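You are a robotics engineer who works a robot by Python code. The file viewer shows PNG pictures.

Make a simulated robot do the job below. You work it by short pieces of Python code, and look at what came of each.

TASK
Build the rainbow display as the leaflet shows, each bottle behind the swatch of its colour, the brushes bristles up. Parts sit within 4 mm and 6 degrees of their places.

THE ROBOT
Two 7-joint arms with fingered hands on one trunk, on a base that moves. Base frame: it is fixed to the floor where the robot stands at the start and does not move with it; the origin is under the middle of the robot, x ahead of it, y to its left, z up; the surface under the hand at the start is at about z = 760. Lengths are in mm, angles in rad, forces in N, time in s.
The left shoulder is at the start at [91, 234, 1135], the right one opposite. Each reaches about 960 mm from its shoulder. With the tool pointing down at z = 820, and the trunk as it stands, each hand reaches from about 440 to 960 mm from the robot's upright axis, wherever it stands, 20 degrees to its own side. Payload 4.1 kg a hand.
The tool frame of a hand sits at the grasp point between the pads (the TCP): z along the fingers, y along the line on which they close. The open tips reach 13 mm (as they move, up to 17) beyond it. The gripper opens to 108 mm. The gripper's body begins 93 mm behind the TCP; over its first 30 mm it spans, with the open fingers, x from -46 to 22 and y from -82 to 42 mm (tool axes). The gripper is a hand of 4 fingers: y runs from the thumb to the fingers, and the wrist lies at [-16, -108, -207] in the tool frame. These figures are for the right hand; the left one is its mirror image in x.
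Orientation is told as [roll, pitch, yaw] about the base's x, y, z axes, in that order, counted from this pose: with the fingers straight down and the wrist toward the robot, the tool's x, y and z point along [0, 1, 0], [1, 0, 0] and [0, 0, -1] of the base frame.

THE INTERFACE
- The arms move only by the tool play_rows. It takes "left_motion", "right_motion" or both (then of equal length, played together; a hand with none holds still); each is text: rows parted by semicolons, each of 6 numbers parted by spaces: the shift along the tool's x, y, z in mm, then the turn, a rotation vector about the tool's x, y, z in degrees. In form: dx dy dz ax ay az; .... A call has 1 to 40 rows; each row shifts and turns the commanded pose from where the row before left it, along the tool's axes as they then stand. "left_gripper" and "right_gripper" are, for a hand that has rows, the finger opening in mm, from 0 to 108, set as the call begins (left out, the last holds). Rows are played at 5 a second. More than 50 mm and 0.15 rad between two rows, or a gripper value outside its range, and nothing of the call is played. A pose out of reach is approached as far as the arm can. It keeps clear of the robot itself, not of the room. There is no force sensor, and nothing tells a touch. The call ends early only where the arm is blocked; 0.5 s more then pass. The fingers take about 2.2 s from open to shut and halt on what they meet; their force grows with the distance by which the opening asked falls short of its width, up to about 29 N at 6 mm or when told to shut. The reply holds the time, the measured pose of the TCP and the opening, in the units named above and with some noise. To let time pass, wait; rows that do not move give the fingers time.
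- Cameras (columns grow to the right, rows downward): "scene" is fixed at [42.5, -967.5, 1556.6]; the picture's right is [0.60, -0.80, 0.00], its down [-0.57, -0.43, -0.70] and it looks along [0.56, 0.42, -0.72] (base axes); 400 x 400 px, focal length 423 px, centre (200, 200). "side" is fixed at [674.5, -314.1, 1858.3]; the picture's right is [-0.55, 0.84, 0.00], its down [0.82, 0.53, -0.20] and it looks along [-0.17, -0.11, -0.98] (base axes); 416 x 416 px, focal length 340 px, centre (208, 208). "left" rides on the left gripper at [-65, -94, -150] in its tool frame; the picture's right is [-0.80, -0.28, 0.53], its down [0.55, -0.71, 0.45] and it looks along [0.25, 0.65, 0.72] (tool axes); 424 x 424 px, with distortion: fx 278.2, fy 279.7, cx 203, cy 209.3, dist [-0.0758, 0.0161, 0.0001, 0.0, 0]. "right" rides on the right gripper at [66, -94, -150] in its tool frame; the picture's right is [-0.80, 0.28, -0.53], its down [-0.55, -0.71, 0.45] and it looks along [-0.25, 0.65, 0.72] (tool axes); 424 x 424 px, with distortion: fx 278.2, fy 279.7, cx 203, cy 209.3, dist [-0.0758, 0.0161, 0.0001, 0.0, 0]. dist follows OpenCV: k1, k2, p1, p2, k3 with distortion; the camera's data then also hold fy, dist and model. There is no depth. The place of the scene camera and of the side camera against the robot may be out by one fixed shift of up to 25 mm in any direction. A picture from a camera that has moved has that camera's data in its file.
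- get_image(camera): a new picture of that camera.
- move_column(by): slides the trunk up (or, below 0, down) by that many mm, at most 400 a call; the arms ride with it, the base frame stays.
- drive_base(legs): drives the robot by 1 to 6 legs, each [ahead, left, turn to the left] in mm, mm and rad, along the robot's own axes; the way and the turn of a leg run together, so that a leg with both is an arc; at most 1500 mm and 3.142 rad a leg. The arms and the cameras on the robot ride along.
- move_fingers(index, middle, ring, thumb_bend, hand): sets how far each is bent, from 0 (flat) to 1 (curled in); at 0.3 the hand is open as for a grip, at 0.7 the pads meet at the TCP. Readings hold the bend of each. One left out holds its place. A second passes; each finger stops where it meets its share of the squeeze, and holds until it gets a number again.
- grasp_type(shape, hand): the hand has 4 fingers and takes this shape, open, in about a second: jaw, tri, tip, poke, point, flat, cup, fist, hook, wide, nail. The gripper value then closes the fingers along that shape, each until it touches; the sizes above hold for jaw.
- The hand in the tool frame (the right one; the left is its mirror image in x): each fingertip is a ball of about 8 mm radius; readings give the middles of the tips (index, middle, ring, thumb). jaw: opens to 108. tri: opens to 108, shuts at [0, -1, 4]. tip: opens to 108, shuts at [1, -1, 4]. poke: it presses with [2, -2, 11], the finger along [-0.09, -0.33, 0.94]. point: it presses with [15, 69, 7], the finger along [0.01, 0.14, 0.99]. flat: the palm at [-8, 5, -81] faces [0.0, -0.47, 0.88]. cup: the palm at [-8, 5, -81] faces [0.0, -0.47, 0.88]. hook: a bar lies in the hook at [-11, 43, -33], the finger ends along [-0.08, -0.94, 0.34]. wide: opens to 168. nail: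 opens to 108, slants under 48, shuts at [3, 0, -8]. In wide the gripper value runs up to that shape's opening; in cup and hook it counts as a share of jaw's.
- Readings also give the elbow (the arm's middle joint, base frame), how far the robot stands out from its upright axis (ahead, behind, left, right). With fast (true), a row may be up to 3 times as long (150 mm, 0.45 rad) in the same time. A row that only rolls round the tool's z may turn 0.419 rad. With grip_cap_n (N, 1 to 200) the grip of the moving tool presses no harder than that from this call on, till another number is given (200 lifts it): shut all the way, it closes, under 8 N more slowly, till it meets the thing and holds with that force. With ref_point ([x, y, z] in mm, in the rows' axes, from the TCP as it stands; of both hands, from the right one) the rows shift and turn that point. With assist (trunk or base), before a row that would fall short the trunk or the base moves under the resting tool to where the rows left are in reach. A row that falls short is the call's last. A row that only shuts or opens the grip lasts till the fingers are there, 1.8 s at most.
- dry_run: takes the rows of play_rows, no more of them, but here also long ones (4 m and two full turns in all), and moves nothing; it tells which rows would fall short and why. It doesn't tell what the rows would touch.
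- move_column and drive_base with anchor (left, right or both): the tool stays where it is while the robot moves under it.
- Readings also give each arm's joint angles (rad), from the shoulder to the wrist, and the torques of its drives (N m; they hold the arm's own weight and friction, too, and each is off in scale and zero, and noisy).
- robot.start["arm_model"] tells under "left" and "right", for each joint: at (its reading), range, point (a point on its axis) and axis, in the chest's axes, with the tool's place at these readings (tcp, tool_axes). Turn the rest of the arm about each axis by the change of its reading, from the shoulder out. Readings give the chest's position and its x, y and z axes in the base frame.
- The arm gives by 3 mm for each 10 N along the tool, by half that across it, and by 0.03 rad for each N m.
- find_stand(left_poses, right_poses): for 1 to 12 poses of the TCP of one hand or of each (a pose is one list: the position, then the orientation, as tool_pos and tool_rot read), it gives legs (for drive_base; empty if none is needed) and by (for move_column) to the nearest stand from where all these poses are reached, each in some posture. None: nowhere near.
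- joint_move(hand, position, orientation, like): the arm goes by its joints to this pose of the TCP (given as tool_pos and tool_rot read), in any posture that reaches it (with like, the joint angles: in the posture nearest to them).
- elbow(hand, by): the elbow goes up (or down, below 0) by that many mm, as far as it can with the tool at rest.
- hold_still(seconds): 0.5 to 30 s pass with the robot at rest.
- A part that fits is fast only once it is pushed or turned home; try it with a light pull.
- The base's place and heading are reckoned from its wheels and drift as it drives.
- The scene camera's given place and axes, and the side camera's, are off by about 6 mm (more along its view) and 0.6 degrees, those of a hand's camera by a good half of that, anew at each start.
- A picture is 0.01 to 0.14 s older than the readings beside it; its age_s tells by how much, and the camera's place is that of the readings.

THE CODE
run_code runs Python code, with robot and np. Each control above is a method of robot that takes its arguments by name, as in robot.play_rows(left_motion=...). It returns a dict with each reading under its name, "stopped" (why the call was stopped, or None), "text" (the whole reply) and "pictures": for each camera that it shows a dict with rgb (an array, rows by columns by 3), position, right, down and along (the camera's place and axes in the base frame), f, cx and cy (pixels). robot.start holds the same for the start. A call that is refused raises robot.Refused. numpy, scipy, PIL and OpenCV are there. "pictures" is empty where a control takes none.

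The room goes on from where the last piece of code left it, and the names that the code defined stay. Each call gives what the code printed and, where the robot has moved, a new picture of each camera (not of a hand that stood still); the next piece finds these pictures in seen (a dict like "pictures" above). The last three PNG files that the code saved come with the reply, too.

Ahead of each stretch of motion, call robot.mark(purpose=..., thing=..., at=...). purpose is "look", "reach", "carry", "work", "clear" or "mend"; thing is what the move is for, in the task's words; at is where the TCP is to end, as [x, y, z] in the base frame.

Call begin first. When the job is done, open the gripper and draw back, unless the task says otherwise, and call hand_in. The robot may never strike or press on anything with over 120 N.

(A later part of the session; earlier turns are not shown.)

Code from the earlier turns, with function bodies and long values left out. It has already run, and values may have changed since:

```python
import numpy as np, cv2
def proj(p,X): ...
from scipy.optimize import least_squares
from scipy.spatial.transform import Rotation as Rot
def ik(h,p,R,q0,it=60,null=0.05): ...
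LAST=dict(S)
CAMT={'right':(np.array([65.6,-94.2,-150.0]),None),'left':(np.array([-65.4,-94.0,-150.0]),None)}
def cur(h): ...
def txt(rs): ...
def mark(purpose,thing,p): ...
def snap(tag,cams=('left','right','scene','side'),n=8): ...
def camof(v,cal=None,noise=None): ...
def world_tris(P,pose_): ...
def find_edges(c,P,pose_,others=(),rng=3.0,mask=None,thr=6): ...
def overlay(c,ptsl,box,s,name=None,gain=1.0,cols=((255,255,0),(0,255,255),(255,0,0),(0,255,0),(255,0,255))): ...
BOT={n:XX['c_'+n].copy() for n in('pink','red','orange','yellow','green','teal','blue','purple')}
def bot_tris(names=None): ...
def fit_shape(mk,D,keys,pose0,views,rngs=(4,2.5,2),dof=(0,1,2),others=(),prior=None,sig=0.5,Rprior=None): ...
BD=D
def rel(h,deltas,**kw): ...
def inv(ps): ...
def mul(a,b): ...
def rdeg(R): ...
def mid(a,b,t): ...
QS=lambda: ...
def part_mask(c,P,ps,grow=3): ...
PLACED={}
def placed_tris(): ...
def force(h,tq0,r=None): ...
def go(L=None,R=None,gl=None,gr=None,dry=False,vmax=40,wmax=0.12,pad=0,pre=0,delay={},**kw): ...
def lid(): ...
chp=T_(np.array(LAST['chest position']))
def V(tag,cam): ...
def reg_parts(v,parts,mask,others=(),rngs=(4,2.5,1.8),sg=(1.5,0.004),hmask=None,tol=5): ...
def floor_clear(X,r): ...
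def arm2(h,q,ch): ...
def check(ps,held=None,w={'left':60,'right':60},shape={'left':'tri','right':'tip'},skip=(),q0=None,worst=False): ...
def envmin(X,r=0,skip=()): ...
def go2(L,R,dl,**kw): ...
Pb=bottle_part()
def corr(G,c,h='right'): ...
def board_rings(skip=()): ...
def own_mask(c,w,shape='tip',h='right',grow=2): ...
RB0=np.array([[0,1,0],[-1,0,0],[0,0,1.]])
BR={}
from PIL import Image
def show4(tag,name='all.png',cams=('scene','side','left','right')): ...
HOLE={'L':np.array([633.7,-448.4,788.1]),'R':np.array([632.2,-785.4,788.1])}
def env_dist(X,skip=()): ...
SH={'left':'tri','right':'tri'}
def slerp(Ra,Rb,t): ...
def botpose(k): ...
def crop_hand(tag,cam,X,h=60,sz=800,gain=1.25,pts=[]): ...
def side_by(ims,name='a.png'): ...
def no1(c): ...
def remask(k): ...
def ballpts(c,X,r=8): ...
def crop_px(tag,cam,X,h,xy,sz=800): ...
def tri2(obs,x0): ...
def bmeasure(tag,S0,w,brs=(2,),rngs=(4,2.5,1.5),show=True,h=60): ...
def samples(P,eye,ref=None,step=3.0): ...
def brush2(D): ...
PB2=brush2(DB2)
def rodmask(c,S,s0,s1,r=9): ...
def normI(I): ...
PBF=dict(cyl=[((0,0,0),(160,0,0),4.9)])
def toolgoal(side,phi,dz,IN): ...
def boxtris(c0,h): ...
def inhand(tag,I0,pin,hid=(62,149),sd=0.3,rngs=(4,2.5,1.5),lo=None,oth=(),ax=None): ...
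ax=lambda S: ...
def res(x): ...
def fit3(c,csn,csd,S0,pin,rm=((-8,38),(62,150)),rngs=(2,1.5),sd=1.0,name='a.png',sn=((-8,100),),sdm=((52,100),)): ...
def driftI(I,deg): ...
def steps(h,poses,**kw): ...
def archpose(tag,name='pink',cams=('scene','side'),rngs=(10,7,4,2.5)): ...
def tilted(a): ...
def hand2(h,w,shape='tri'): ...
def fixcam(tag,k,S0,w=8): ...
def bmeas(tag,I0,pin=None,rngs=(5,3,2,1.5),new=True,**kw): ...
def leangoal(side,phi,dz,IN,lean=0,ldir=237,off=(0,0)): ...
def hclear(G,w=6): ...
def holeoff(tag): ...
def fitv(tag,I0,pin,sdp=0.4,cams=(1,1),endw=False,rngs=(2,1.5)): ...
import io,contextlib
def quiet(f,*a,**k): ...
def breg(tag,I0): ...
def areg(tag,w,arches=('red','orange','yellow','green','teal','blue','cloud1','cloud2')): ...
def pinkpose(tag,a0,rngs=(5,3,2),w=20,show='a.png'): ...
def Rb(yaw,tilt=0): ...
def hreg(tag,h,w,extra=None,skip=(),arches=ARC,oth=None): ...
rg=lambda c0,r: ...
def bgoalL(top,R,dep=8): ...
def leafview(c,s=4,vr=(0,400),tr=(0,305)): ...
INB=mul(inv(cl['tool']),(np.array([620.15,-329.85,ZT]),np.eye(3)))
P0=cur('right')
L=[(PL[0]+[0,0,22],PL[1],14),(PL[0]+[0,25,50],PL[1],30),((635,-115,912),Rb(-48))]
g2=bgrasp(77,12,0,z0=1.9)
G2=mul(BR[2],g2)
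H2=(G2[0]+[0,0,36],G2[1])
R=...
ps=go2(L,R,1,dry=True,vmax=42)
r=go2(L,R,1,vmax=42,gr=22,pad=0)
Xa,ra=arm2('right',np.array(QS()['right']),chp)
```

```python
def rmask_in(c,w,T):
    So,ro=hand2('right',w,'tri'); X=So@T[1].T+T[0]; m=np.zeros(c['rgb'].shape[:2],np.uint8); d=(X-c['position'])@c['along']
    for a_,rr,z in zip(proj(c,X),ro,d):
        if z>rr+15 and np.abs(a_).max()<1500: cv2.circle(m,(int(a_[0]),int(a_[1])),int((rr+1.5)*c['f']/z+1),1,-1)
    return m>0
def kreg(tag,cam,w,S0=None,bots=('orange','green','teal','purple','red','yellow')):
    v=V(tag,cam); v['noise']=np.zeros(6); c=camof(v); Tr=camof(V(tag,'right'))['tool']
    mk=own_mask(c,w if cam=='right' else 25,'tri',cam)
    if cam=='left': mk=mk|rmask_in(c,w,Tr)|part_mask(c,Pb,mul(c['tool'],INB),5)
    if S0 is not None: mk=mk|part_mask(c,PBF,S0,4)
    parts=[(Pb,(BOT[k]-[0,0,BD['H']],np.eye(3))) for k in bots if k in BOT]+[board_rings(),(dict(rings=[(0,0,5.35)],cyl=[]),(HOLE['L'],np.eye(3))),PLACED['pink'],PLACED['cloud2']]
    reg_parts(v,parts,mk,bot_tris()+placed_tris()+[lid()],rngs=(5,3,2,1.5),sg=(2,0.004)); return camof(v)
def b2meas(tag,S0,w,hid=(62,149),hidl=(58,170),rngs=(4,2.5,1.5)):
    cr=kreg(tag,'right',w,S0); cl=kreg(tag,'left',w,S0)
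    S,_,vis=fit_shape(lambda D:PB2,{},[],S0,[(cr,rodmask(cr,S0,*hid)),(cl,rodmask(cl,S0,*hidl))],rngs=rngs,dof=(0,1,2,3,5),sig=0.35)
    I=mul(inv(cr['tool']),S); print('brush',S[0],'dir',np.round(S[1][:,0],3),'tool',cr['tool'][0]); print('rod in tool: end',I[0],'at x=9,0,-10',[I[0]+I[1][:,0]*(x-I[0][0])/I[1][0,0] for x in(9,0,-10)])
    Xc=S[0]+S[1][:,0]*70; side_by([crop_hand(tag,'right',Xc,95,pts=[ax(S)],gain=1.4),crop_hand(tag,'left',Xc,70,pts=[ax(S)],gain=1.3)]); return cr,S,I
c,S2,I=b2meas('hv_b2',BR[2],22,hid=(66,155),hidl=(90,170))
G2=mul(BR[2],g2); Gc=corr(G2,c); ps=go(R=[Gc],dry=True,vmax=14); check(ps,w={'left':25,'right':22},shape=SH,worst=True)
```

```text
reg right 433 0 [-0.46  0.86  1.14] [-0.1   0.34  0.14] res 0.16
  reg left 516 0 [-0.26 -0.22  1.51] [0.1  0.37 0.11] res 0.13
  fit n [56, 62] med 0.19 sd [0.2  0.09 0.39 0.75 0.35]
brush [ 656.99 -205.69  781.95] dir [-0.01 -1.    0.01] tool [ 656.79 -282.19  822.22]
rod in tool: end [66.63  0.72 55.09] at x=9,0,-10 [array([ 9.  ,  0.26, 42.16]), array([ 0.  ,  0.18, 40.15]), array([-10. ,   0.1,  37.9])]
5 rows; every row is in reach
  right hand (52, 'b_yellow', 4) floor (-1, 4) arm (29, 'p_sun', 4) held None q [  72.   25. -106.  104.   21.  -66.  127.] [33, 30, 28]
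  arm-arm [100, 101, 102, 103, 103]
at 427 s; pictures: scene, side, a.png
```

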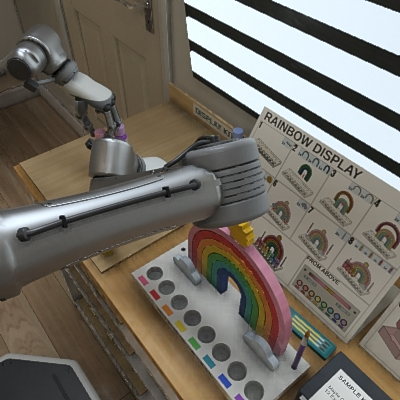

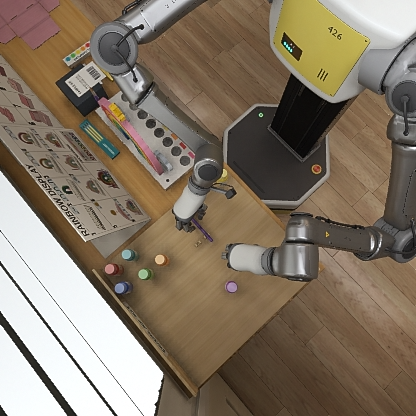

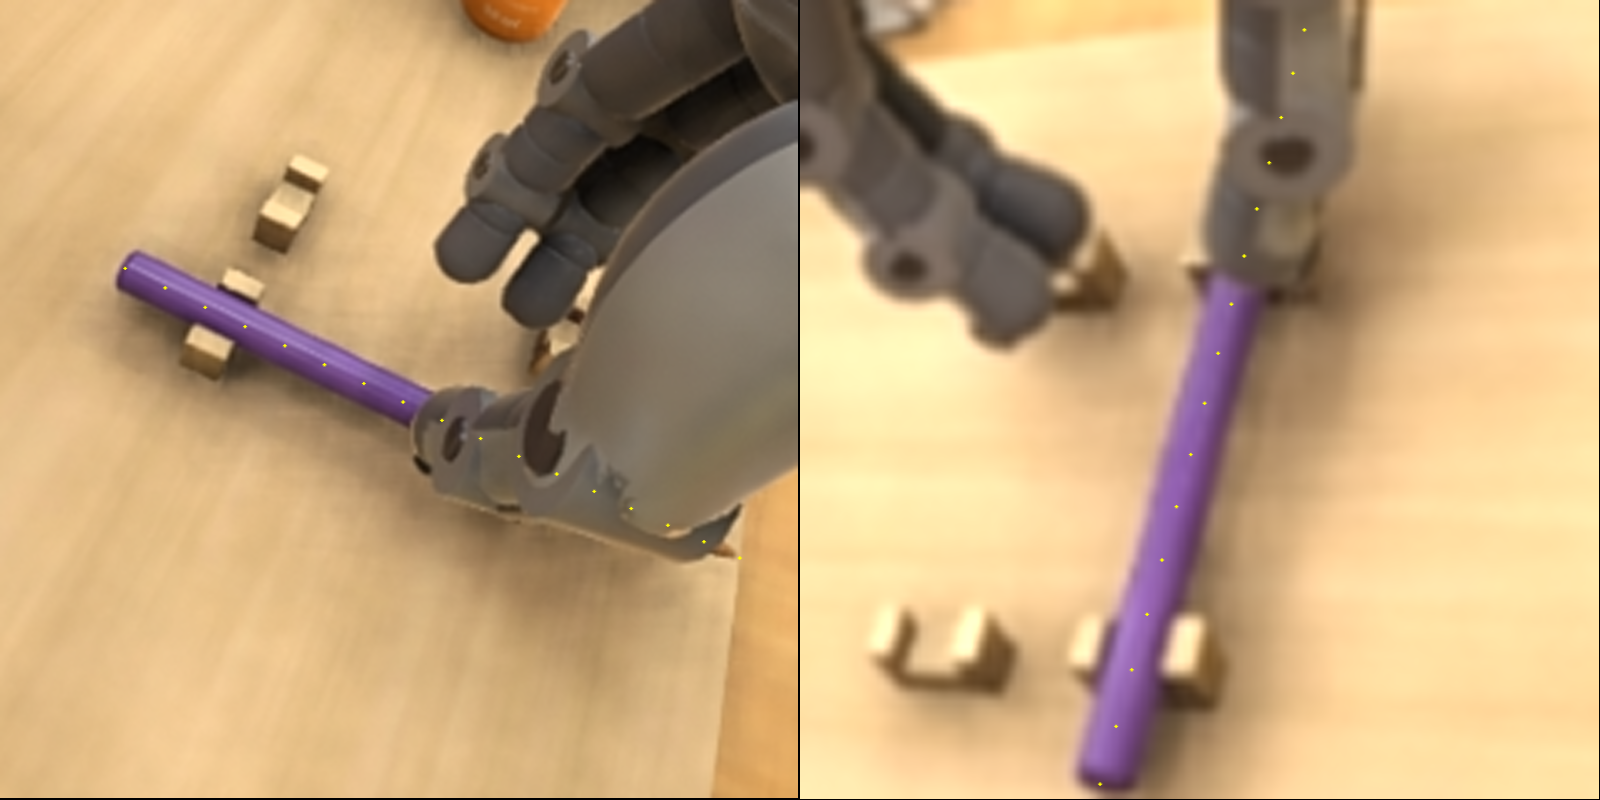

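```python
BR[2]=(np.array([656.8,-205.7,782.1]),RB0); G2=mul(BR[2],g2); Gc=corr((G2[0]+[0.3,0,-0.6],G2[1]),c)
tq0=np.array(LAST['right_joint torques']); r=go(R=[Gc],vmax=14); print(force('right',tq0),envmin(*arm2('right',np.array(QS()['right']),chp)))
snap('low_b2'); c,S2,I=b2meas('low_b2',BR[2],22,hid=(66,149),hidl=(70,170))
```

```text
right at [ 658.39 -284.03  782.99] err [0.57 0.42 0.87] rot err [ 0.04 -0.52  0.21] w 24.2 q [  78.   25. -113.  105.   20.  -63.  135.] t 428.7
[0.95 1.39 5.45] ('p_sun', 42)
  reg right 395 0 [-0.05 -0.28  0.29] [-0.04  0.49  0.18] res 0.19
  reg left 378 0 [-0.31 -0.2   1.46] [0.13 0.36 0.07] res 0.11
  fit n [66, 47] med 0.15 sd [0.19 0.09 0.31 0.37 0.22]
brush [ 656.99 -205.81  781.37] dir [-0.01 -1.    0.01] tool [ 658.34 -284.32  783.27]
rod in tool: end [76.37 -1.02 18.33] at x=9,0,-10 [array([ 9.  , -1.65,  2.97]), array([ 0.  , -1.74,  0.92]), array([-10.  ,  -1.83,  -1.36])]
at 429 s; pictures: scene, right, side, a.png
```

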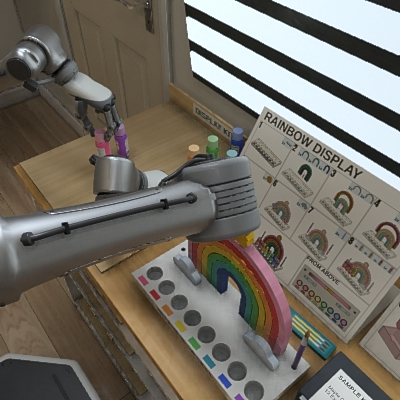

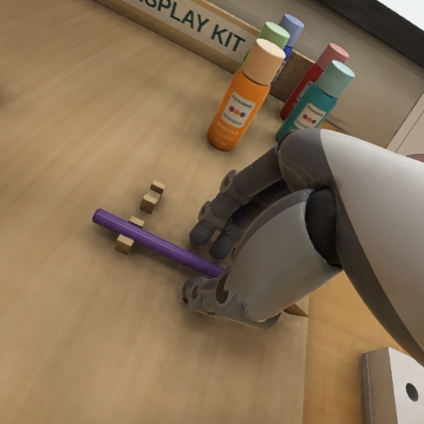

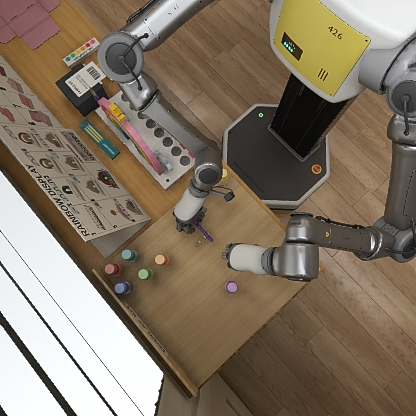

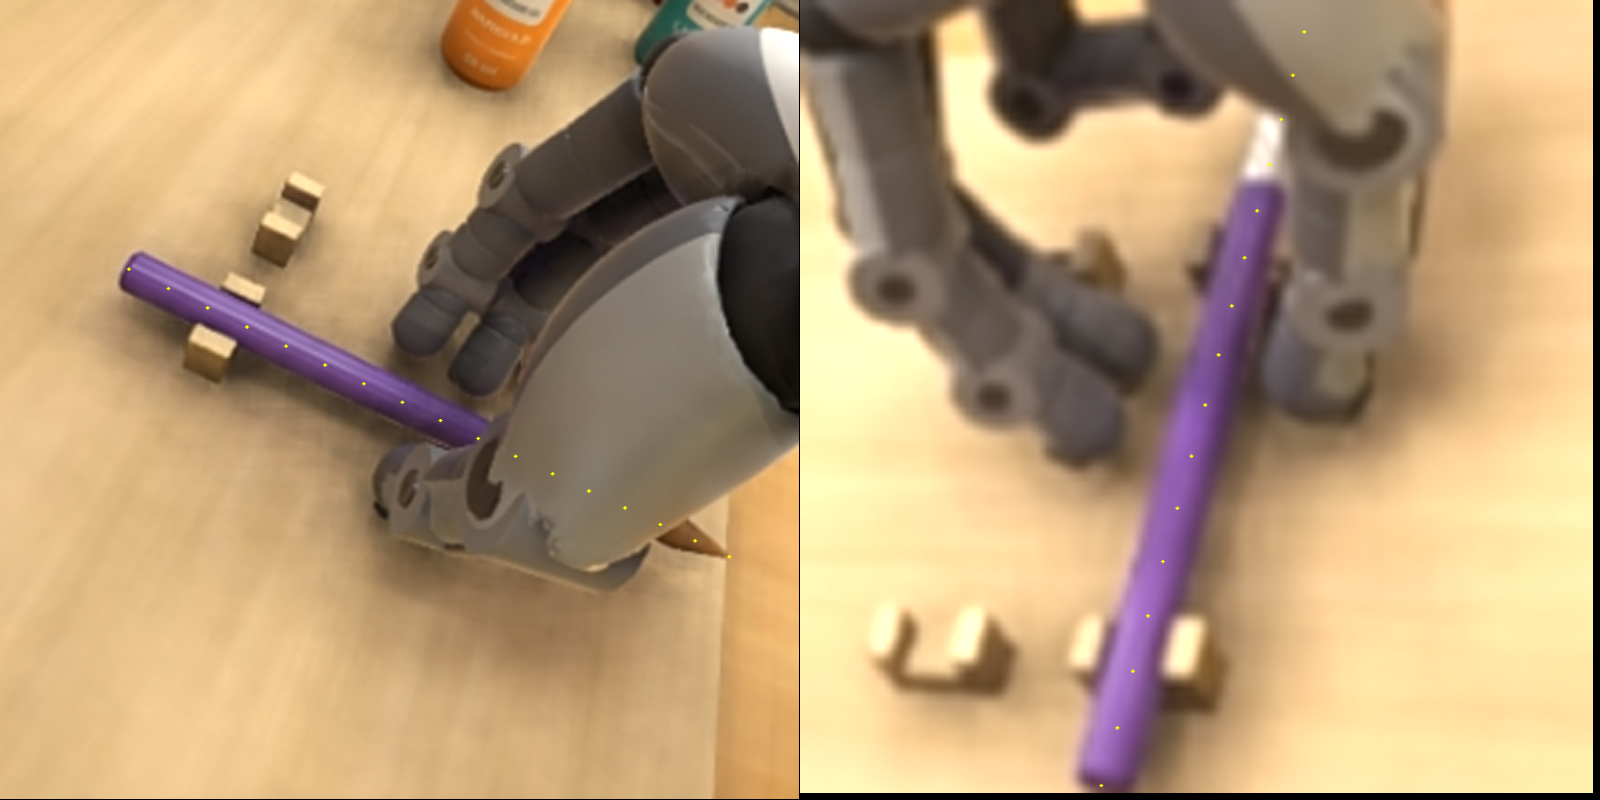

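```python
r=rel('right',[(-1.3,0,1.0),(0,0,0),(0,0,0),(0,0,0),(0,0,0)],right_gripper=0,grip_cap_n=3); print(force('right',tq0),LAST['left_width'])
snap('grip_b2'); c,S2,I=b2meas('grip_b2',S2,10,hid=(62,149),hidl=(62,170))
cf=camof(V('grip_b2','side')); P,ps=PLACED['sun']; S_,_,vis=fit_shape(lambda D:P,{},[],ps,[(cf,own_mask(dict(cf,tool=c['tool']),10,'tri'))],rngs=(3,2,1.5),dof=(0,1,5),others=[world_tris(*PLACED['pink'])]); print('sun',S_[0]-ps[0],rdeg(S_[1]@ps[1].T))
```

```text
right at [ 657.57 -284.4   783.5 ] w 6.2 tips [[10.0, 8.9, 5.1], [-10.2, 8.6, 3.9], [-26.3, -8.0, -62.1], [-0.8, -13.1, 2.8]] tq [21.8, 4.63, 8.01, 1.17, -0.93, 0.0, -0.23] t 430.2
[2.74 1.8  3.3 ] 20.4
  reg right 397 0 [-0.08  0.07  0.41] [-0.1   0.42  0.21] res 0.19
  reg left 377 0 [-0.33 -0.11  1.32] [0.11 0.36 0.08] res 0.12
  fit n [62, 41] med 0.1 sd [0.18 0.08 0.29 0.38 0.23]
brush [ 657.09 -205.59  781.22] dir [-0.   -1.    0.01] tool [ 657.49 -284.34  783.91]
rod in tool: end [76.45 -0.14 19.07] at x=9,0,-10 [array([ 9.  , -0.68,  3.57]), array([ 0.  , -0.75,  1.51]), array([-10.  ,  -0.83,  -0.79])]
  fit n [96] med 0.18 sd [0.42 0.28 2.34]
sun [0.81 1.29 0.  ] [ 0.   -0.   -0.27]
at 430 s; pictures: scene, right, side, a.png
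```

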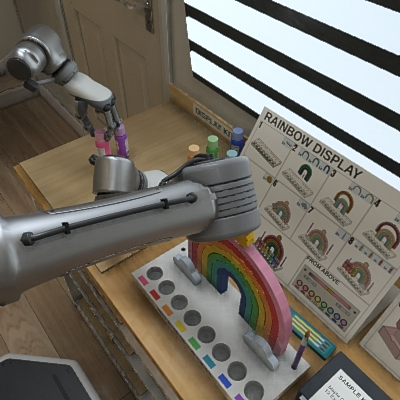

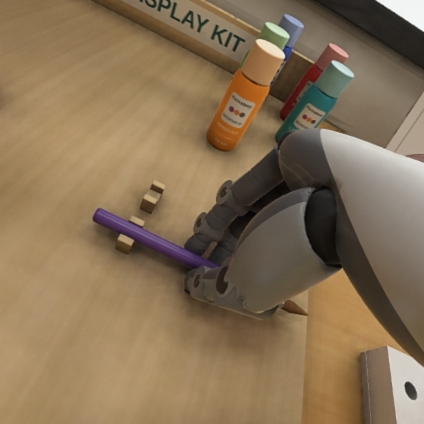

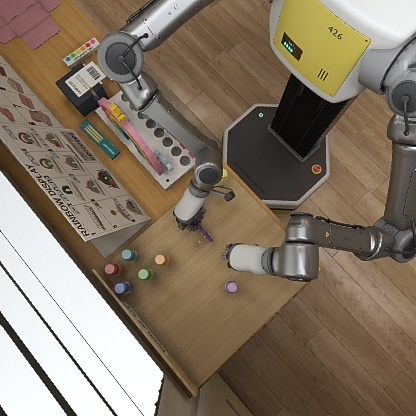

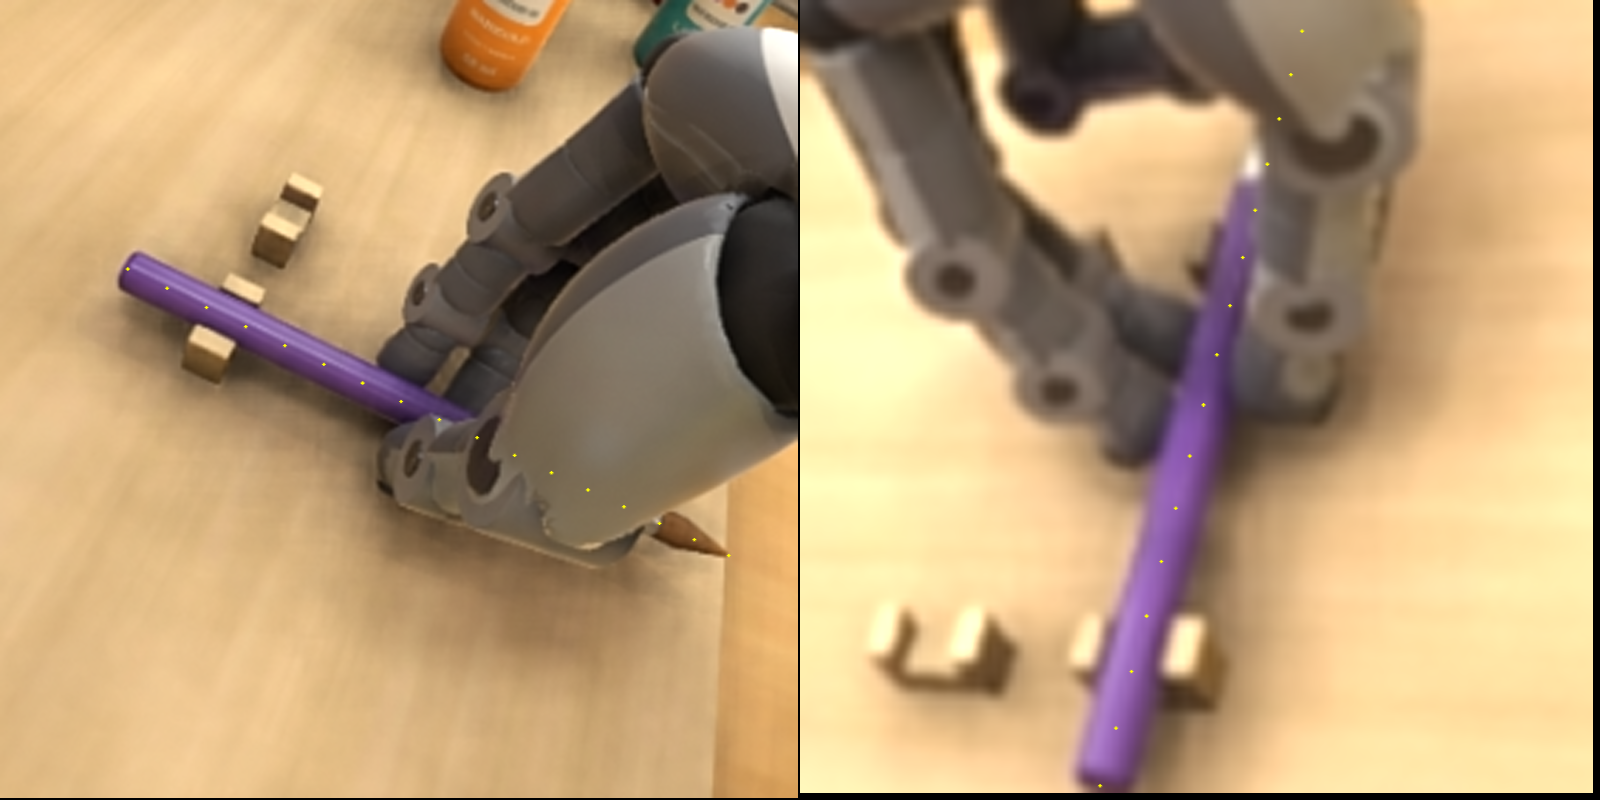

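```python
T=c['tool']; Xc=S2[0]+S2[1][:,0]*70
for nm,a_,b_ in[('thumb MCP',(483,467),(533,148)),('thumb IP',(412,462),(507,318)),('index PIP',(490,207),(153,280)),('index DIP',(420,295),(258,390))]:
    X,rs=tri2([crop_px('grip_b2','right',Xc,95,a_),crop_px('grip_b2','left',Xc,70,b_)],T[0]); print(nm,T[1].T@(X-T[0]),rs)
```

```text
thumb MCP [ 11.23 -34.83 -48.36] [ 0.3 -0.4  1.   0.5]
thumb IP [  8.49 -22.58 -14.98] [ 0.1 -0.1  0.3  0.1]
index PIP [ 19.88  27.96 -36.06] [-0.1  0.1 -0.3 -0.2]
index DIP [18.08 18.31 -9.67] [-0.  0. -0. -0.]
at 430 s; pictures: none, as the robot has not moved
```

```python
_hand3=hand2
def hand2(h,w,shape='tri'):
    P_,r_=_hand3(h,w,shape)
    if shape=='tri':
        s=1 if h=='right' else -1; k=(w-6)/108; y=8+w/2
        for pts in([(np.array([-8*k,-y-2,3]),9),(np.array([0,-y-12.5+10*k,-15.5]),10.5),(np.array([1,-35-20*k,-48.]),13),(np.array([2,-40,-85.]),20)],
                   [(np.array([10,y+8-12*k,-10.]),8.5),(np.array([11,y+18-20*k,-36.]),9.5)]):
            for (a_,ra),(b_,rb) in zip(pts[:-1],pts[1:]):
                for t in np.linspace(0,1,6): P_=np.vstack([P_,(a_+(b_-a_)*t)*[s,1,1]]); r_=np.r_[r_,ra+(rb-ra)*t]
    return P_,r_
mark('carry','brush',HOLE['L']+[0,0,64])
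r=rel('right',[(0,0,4),(0,0,6),(0,0,6)],grip_cap_n=2.5)
snap('lift_b2'); c,S2,I=b2meas('lift_b2',mul(camof(V('lift_b2','right'))['tool'],I),10,hid=(62,149),hidl=(60,170),rngs=(6,4,2.5,1.5)); IN2=normI(I)
def hclear(G,w=6):
    So,ro=hand2('right',w,'tri'); X=So@G[1].T+G[0]; d=env_dist(X); return {k:round((d[k]-ro).min(),1) for k in('p_pink','p_cloud2','b_yellow')},round(floor_clear(X,ro).min())
for phi in(-25,-32,-40,-48):
    G=leangoal('L',phi,-13,IN2); q,e,mg=ik('right',G[0]-chp,G[1],np.radians([18,29,-68,112,-46,-67,5]),it=80); cam=G[0]+G[1]@CAMT['right'][0]
    print(phi,hclear(G),hclear(G,16),envmin(*arm2('right',q,chp)),round(e),np.round(np.degrees(q)),np.round(cam))
```

```text
right at [ 656.43 -284.24  798.59] w 5.3 tips [[9.9, 8.4, 5.4], [-9.5, 7.4, 3.7], [-27.1, -6.5, -65.1], [-0.8, -13.1, 2.8]] tq [24.74, 4.71, 9.47, 0.85, -1.63, -0.25, -0.21] t 431.3
  reg right 400 0 [-0.17  0.54  0.2 ] [0.02 0.45 0.15] res 0.17
  reg left 386 0 [-0.29 -0.01  1.08] [0.05 0.33 0.07] res 0.13
  fit n [62, 46] med 0.14 sd [0.18 0.09 0.32 0.41 0.23]
brush [ 652.45 -205.17  792.93] dir [ 0.03 -1.    0.06] tool [ 656.27 -283.7   798.79]
rod in tool: end [75.55 -3.6  22.22] at x=9,0,-10 [array([ 9.  , -1.56,  3.76]), array([ 0.  , -1.29,  1.27]), array([-10.  ,  -0.98,  -1.51])]
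-25 ({'p_pink': 8.7, 'p_cloud2': 27.9, 'b_yellow': 37.5}, 41) ({'p_pink': 4.6, 'p_cloud2': 25.4, 'b_yellow': 37.5}, 41) ('b_yellow', 104) 0 [ 11.  27. -61. 112. -52. -55.  -0.] [ 447. -462.  828.]
-32 ({'p_pink': 10.0, 'p_cloud2': 29.6, 'b_yellow': 30.7}, 41) ({'p_pink': 5.8, 'p_cloud2': 26.8, 'b_yellow': 30.7}, 41) ('b_yellow', 82) 0 [  9.  21. -58. 110. -55. -60.  -2.] [ 446. -439.  828.]
-40 ({'p_pink': 11.0, 'p_cloud2': 31.2, 'b_yellow': 21.1}, 41) ({'p_pink': 7.1, 'p_cloud2': 28.2, 'b_yellow': 21.1}, 41) ('b_yellow', 57) 0 [  8.  14. -56. 106. -59. -65.  -3.] [ 450. -413.  828.]
-48 ({'p_pink': 11.9, 'p_cloud2': 32.3, 'b_yellow': 11.1}, 41) ({'p_pink': 8.8, 'p_cloud2': 29.1, 'b_yellow': 11.1}, 41) ('b_yellow', 35) 0 [  7.   8. -53. 101. -64. -70.  -3.] [ 456. -388.  828.]
at 431 s; pictures: scene, right, side, a.png
```

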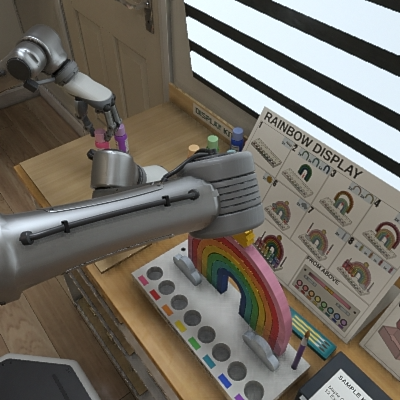

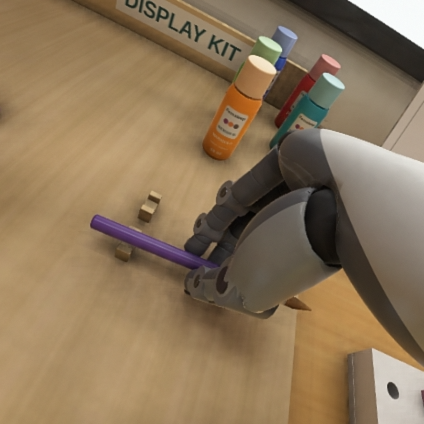

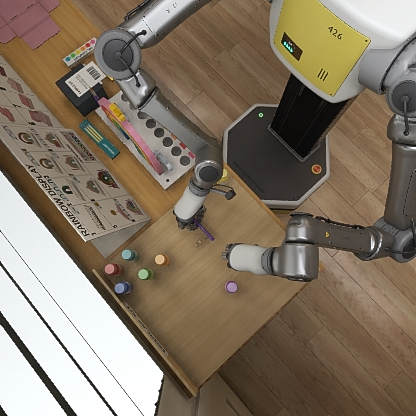

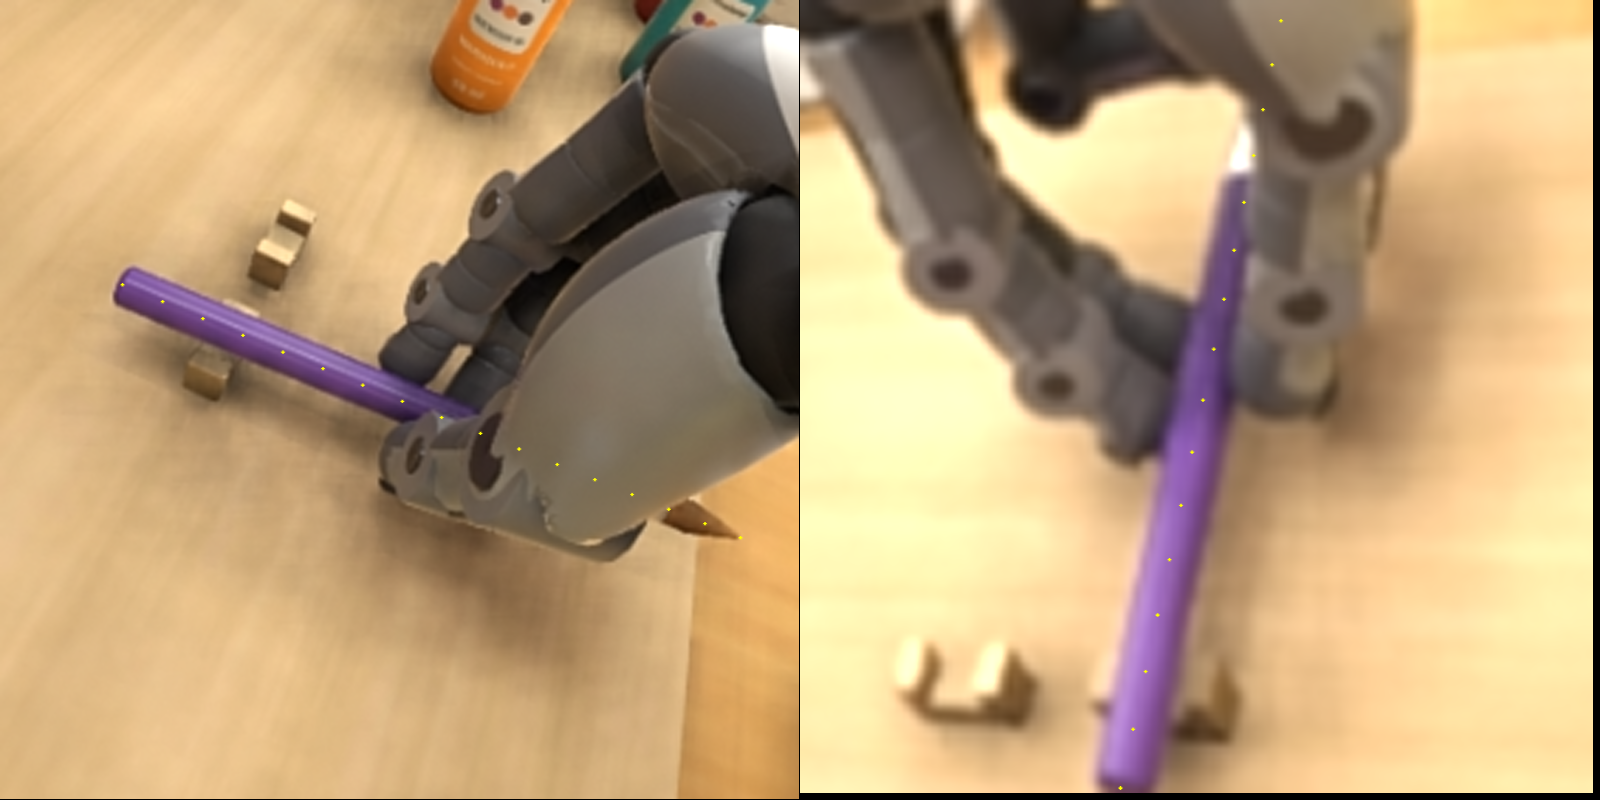

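```python
SIDE='L'; GH=leangoal('L',-37,9,driftI(IN2,2.5),off=(0,2)); P0=cur('right'); print(GH[0],np.degrees(Rot.from_matrix(GH[1]@P0[1].T).magnitude()))
wp=[((648,-287,870),P0[1]),((615,-335,940),slerp(P0[1],GH[1],0.3)),((612,-410,935),slerp(P0[1],GH[1],0.8)),(GH[0]+[-3,4,26],GH[1],25),(GH[0],GH[1],14)]
ps=go(R=wp,dry=True,vmax=42,wmax=0.125); check(ps,held=('right',PBF,IN2),w={'left':25,'right':6},shape=SH,worst=True)
print([envmin(hand2('right',6,'tri')[0]@R_.T+p_,hand2('right',6,'tri')[1]) for p_,R_ in ps['right']])
```

```text
[ 633.52 -445.15  875.97] 95.58990377835734
19 rows; every row is in reach
  right hand (13, 'p_pink', 18) floor (25, 0) arm (51, 'p_sun', 0) held (23, 'p_cloud2', 17) q [  91.   16. -143.  122.    5. -110.   85.] [31, 41, 42, 40, 40, 43, 49, 54, 50, 46]
  arm-arm [105, 108, 120, 124, 130, 134, 139, 144, 149, 155, 162, 170, 179, 189, 198, 206, 210, 211, 212]
[('b_yellow', 73), ('b_yellow', 87), ('b_yellow', 93), ('b_yellow', 91), ('b_yellow', 89), ('b_yellow', 91), ('b_yellow', 94), ('b_yellow', 96), ('b_yellow', 96), ('b_yellow', 97), ('p_pink', 94), ('p_pink', 83), ('p_pink', 71), ('p_pink', 57), ('p_pink', 41), ('p_pink', 26), ('p_pink', 18), ('p_pink', 15), ('p_pink', 13)]
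at 431 s; pictures: scene, side
```

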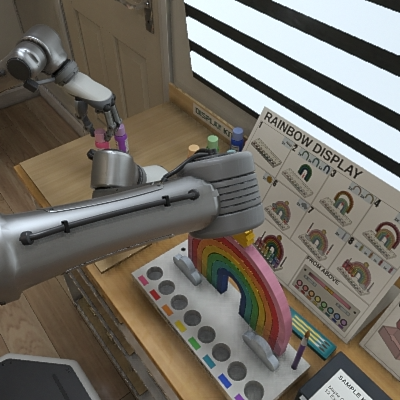

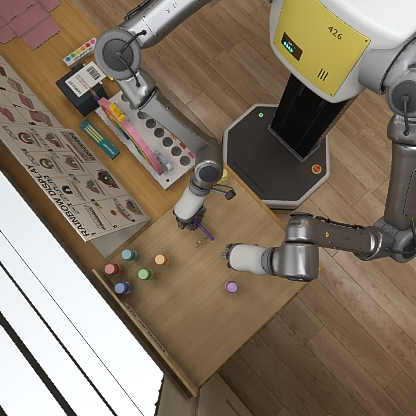

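```python
r=go(R=wp,vmax=42,wmax=0.125); print(r['stopped'],LAST['right_fingertips'],LAST['left_width'],envmin(*arm2('right',np.array(QS()['right']),chp)))
snap('pre_b2'); show4('pre_b2','a.png',('left','right'))
```

```text
right at [ 632.96 -445.11  876.92] err [-0.57  0.05  0.95] rot err [-0.   -0.19 -0.08] w 5.2 q [  94.   13. -146.  124.    9. -110.   90.] t 435.6
None [[10.2, 7.3, 4.5], [-9.5, 7.4, 3.7], [-27.1, -6.5, -65.1], [-0.8, -13.1, 2.8]] 20.4 ('b_yellow', 93)
at 436 s; pictures: scene, right, side, a.png
```

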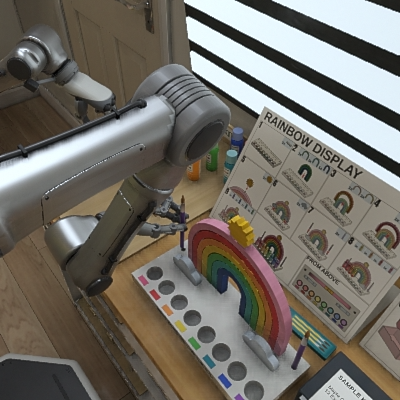

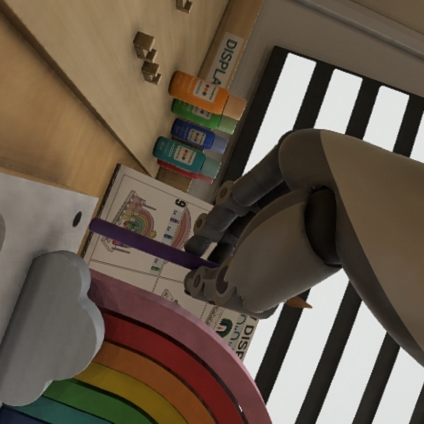

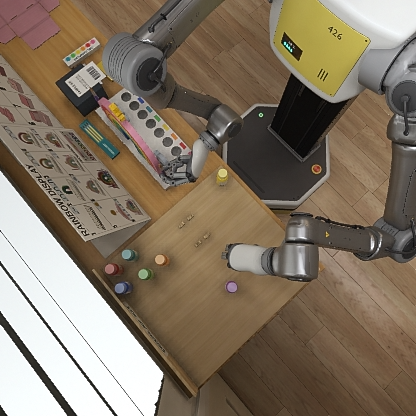

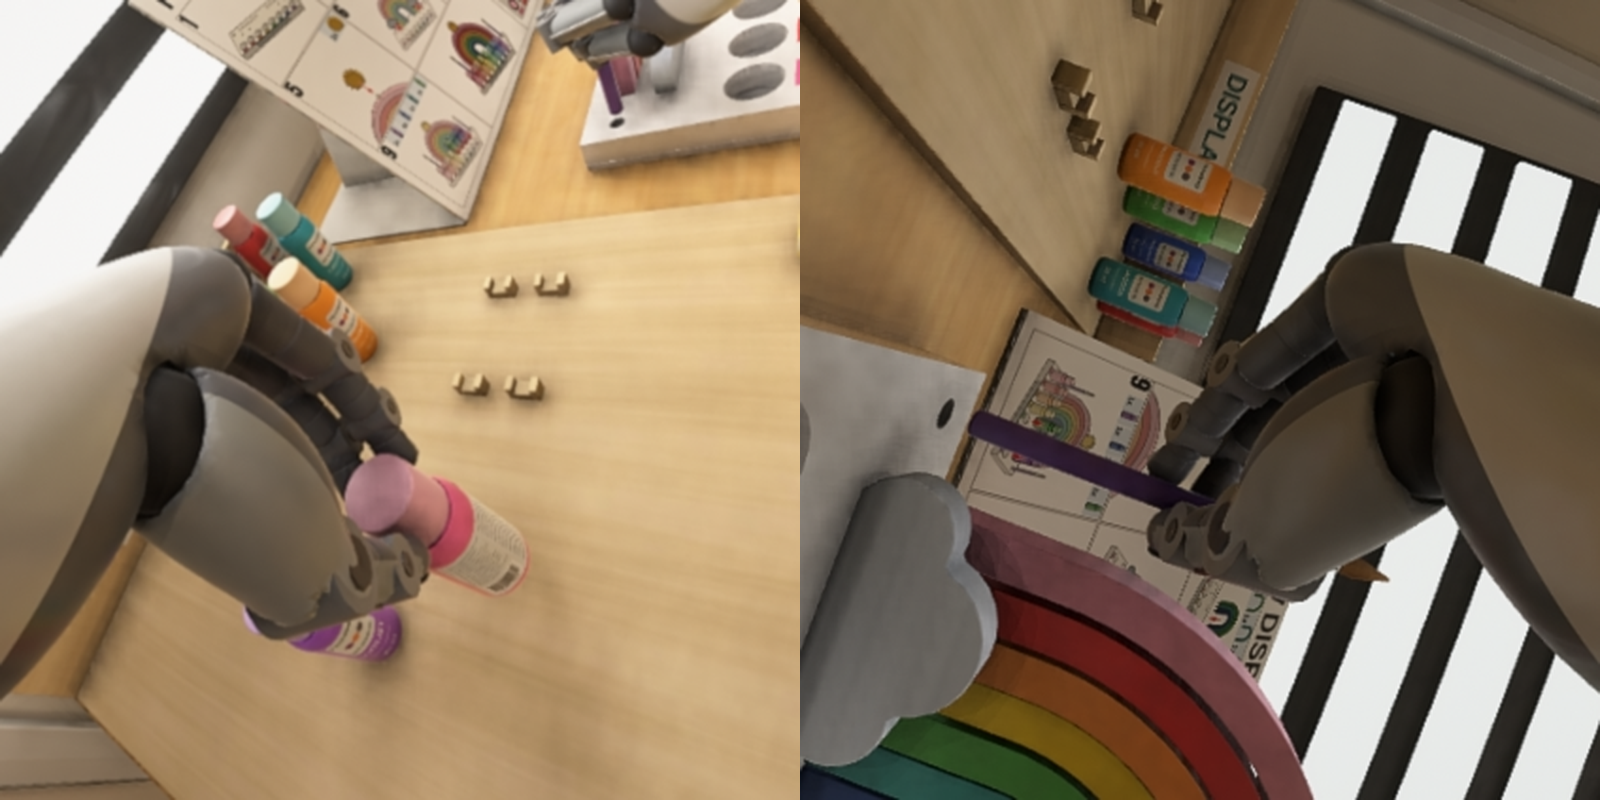

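```python
HRING=(dict(rings=[(0,0,5.35)],cyl=[]),(HOLE['L'],np.eye(3)))
def lmeas(tag,I0,endok=True,rngs=(5,3,2,1.5)):
    v=V(tag,'right'); v['noise']=np.zeros(6); c=camof(v); S0=mul(c['tool'],I0); mk=own_mask(c,8,'tri')|part_mask(c,PBF,S0,4)
    reg_parts(v,[board_rings(),HRING]+[PLACED[k] for k in('cloud2','pink','red','orange','yellow','green')]+[(Pb,(BOT[k]-[0,0,BD['H']],np.eye(3))) for k in('orange','teal')],mk,placed_tris()+bot_tris()+[lid()],rngs=(5,3,2,1.5),sg=(2.5,0.004))
    c=camof(v); S0=mul(c['tool'],I0); cl=kreg(tag,'left',8,S0 if not endok else (S0[0]+[0,0,6],S0[1])); csn=camof(V(tag,'scene'))
    # tie both pictures to the hole itself
    for cc in(c,cl):
        if endok:
            E=find_edges(cc,*HRING,[],1.5,rodmask(cc,S0,-1,60,5)); r_=((proj(cc,E['X']+HOLE['L'])-E['tg'])*E['n']).sum(1)
            s=least_squares(lambda d:np.r_[(r_+E['n']@d[:2]+d[2]*np.sign(((proj(cc,E['X']+HOLE['L'])-proj(cc,HOLE['L'][None]))*E['n']).sum(1)))*E['w']/0.2,d/0.7],np.zeros(3)).x; print('  hole px off',cc['cam'],s,len(r_)); cc['cx']+=s[0]; cc['cy']+=s[1]
    T=c['tool']; pin=I0[0]-I0[1][:,0]*I0[0][0]/I0[1][0,0]; X0=T[0]+T[1]@pin; s0=(X0-S0[0])@S0[1][:,0]
    def pr(ps):
        d=X0-ps[0]; s=d@ps[1][:,0]; d=d-ps[1][:,0]*s; return np.r_[d/1.0,(ps[1][:,1]@S0[1][:,2])*50,(s-s0)/1.5]
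    S=S0; csn['wt']=0.6
    for rg_ in rngs:
        vw=[(cc,np.any([rodmask(cc,S,a_,b_) for a_,b_ in mm],0)) for cc,mm in[(c,((60,149),)+(() if endok else((-9,7),))),(cl,((48,175),)+(() if endok else((-9,10),))),(csn,((-9,35),(62,98)))]]
        with contextlib.redirect_stdout(io.StringIO()): S,_,vis=fit_shape(lambda D:PB2,{},[],S,vw,rngs=(rg_,),dof=range(6),prior=pr,sig=0.35,others=placed_tris()+[lid()])
    I=mul(inv(T),S); print('in hand',I[0],'pin',I[0]-I[1][:,0]*I[0][0]/I[1][0,0],'al',round(np.degrees(np.arcsin(-I[1][2,0])),1),'\nrel hole',S[0]-HOLE['L'],'tilt',np.degrees(S[1][:2,0]),'true-reading',T[0]-cur('right')[0])
    ims=[]
    for (cc,m),v1,h in zip(vw,vis,(28,32,90)):
        X=S[0]+S[1][:,0]*(12 if h<50 else 80); uv=proj(cc,X[None])[0]; hh=h*cc['f']/np.linalg.norm(X-cc['position'])
        ims.append(Image.fromarray(overlay(cc,[v1,proj(cc,rg(HOLE['L'],5.35)[::3])],(uv[0]-hh,uv[1]-hh,uv[0]+hh,uv[1]+hh),600/(2*hh),None,1.5 if cc is c else 1.1)).crop((0,0,600,600)))
    side_by(ims); return c,S,normI(I)
c,S,I2b=lmeas('pre_b2',IN2)
```

```text
reg right 619 0 [ 1.39 -1.26  0.77] [0.1  0.29 0.23] res 0.11
  reg left 463 0 [-0.33 -0.27  0.9 ] [0.04 0.34 0.12] res 0.13
  hole px off right [-0.36  0.13  0.05] 14
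  hole px off left [-0.02  0.39 -0.3 ] 14
in hand [75.12 -5.07 22.94] pin [ 0.   -1.31  1.02] al 16.3 
rel hole [-2.28  1.33 10.94] tilt [ 2.12 -0.31] true-reading [ 1.39 -1.26  0.77]
at 436 s; pictures: a.png
```

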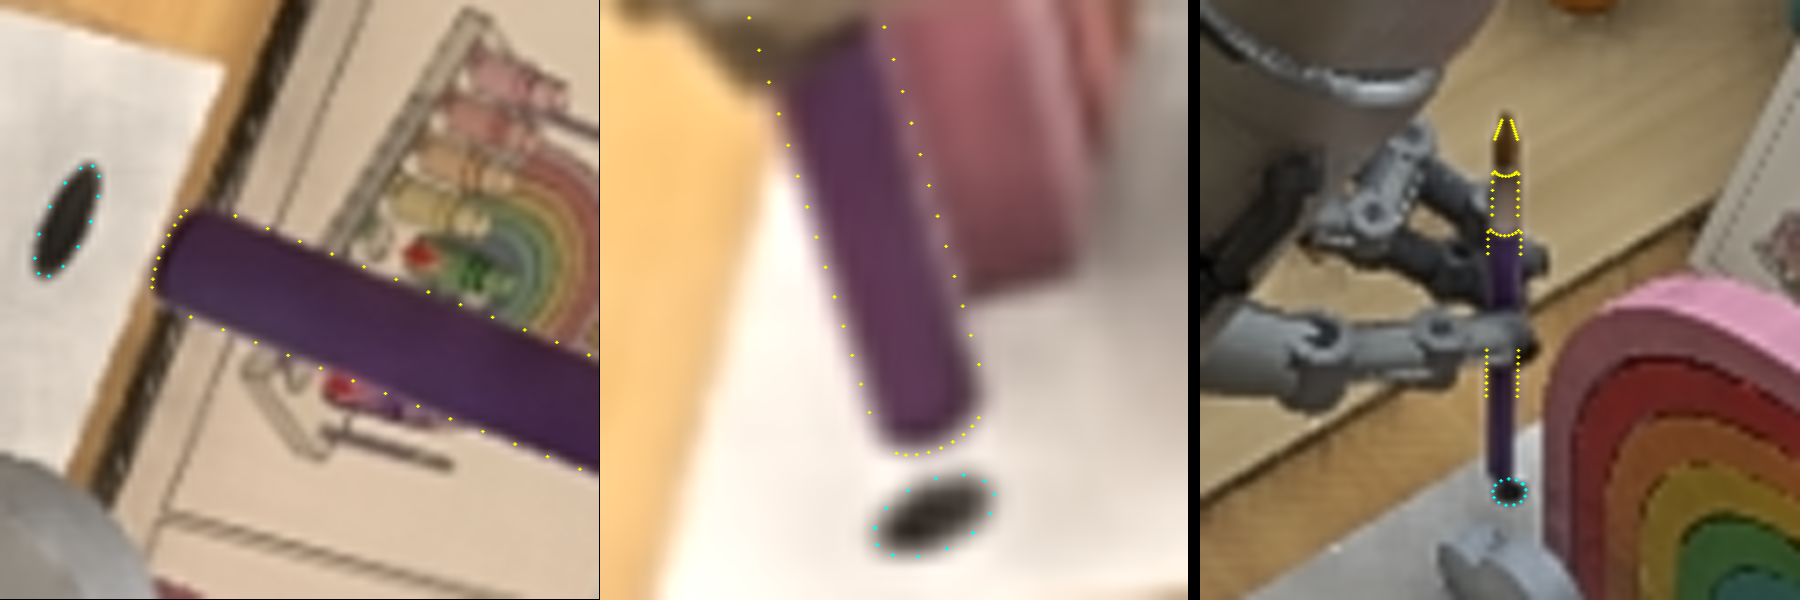

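```python
G=leangoal('L',-37,2.8,I2b,lean=0.7,ldir=100); Gc=corr(G,c); print(Gc[0]-cur('right')[0])
r=steps('right',[mid(cur('right'),Gc) if False else ((cur('right')[0]+Gc[0])/2,slerp(cur('right')[1],Gc[1],0.5)),Gc]); print(np.round(np.degrees(QS()['right'])))
snap('al_b2'); c,S,I2c=lmeas('al_b2',I2b,rngs=(3,2,1.5))
```

```text
[-0.75  0.04 -8.19]
right at [ 632.93 -444.47  866.91] w 5.2 tips [[10.2, 7.3, 4.5], [-9.5, 7.4, 3.7], [-27.1, -6.5, -65.1], [-0.8, -13.1, 2.8]] t 436.7 None
[  90.   14. -145.  121.    7. -113.   87.]
  reg right 611 0 [ 0.01 -1.17  1.96] [0.42 0.46 0.05] res 0.12
  reg left 416 0 [-0.29  0.1   0.82] [0.   0.32 0.08] res 0.16
  hole px off right [-0.35 -0.39  0.04] 8
  hole px off left [-0.12  0.74 -0.48] 7
in hand [75.59 -5.27 23.52] pin [ 0.   -1.44  1.44] al 16.3 
rel hole [-1.18  0.55  1.47] tilt [0.46 0.55] true-reading [ 0.01 -1.16  1.96]
at 437 s; pictures: scene, right, side, a.png
```

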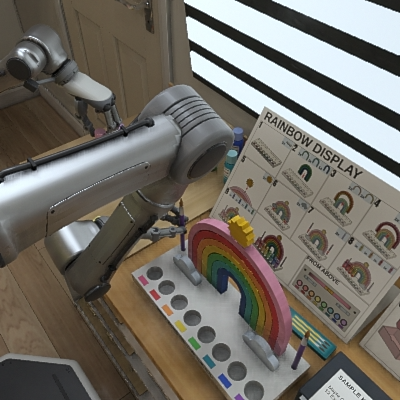

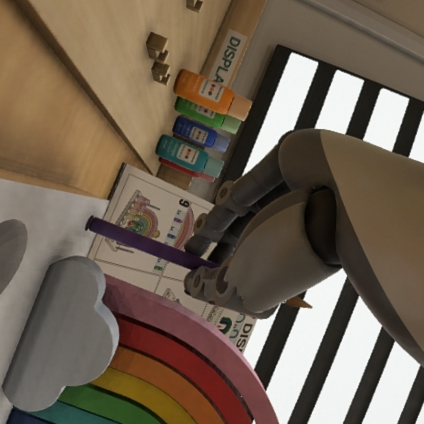

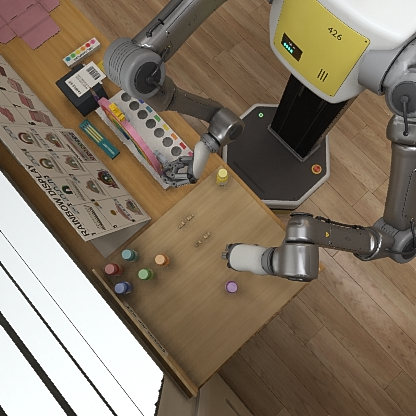

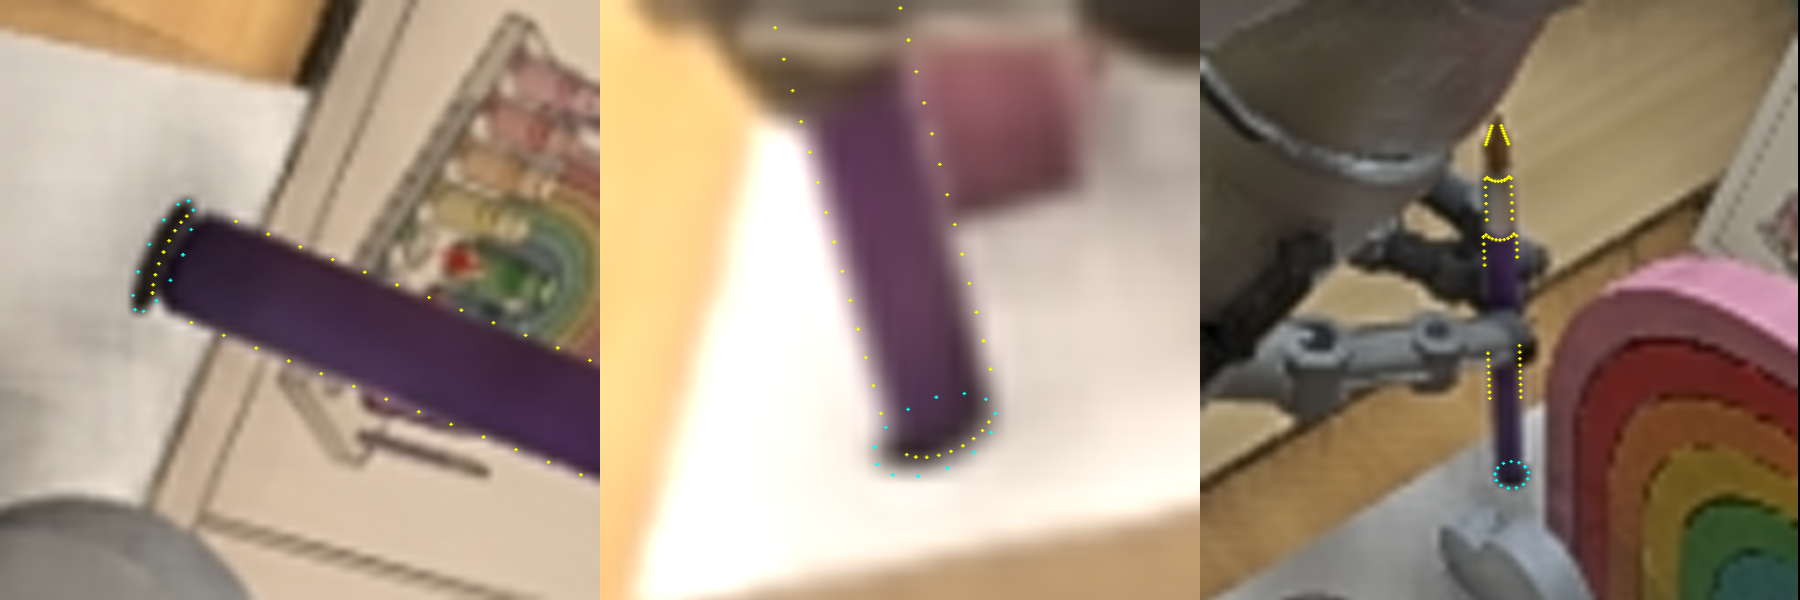

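```python
D_=[(1.0,-0.35,0),(0,0,-2.5),(0,0,-3.5)]
R_=cur('right')[1]; print(robot.dry_run(right_motion=txt([np.r_[R_.T@np.array(d,float),0,0,0] for d in D_+[(0,0,-10)]]))['text'].split('\n')[0])
tq0=np.array(LAST['right_joint torques']); r=rel('right',D_); print(force('right',tq0),np.round(np.degrees(QS()['right'])))
snap('ins_b2'); c,S,I2d=lmeas('ins_b2',I2c,endok=False,rngs=(3,2,1.5))
```

```text
every row is in reach
right at [ 634.66 -444.36  862.3 ] w 5.2 tips [[10.2, 7.3, 4.5], [-9.5, 7.4, 3.7], [-27.1, -6.5, -65.1], [-0.8, -13.1, 2.8]] tq [22.84, 4.69, 4.21, 1.58, -1.51, -0.86, -0.02] t 437.8
[-1.03 -1.68 -0.48] [  86.   17. -142.  119.    2. -113.   81.]
  reg right 588 0 [-0.39 -2.82  0.95] [0.29 0.37 0.06] res 0.11
  reg left 389 0 [-0.3  -0.17  1.  ] [0.08 0.35 0.09] res 0.14
in hand [75.86 -4.71 23.37] pin [ 0.   -1.45  1.15] al 16.3 
rel hole [ 1.19 -0.8  -4.24] tilt [-0.14  0.54] true-reading [-0.38 -2.84  0.95]
at 439 s; pictures: scene, right, side, a.png
```

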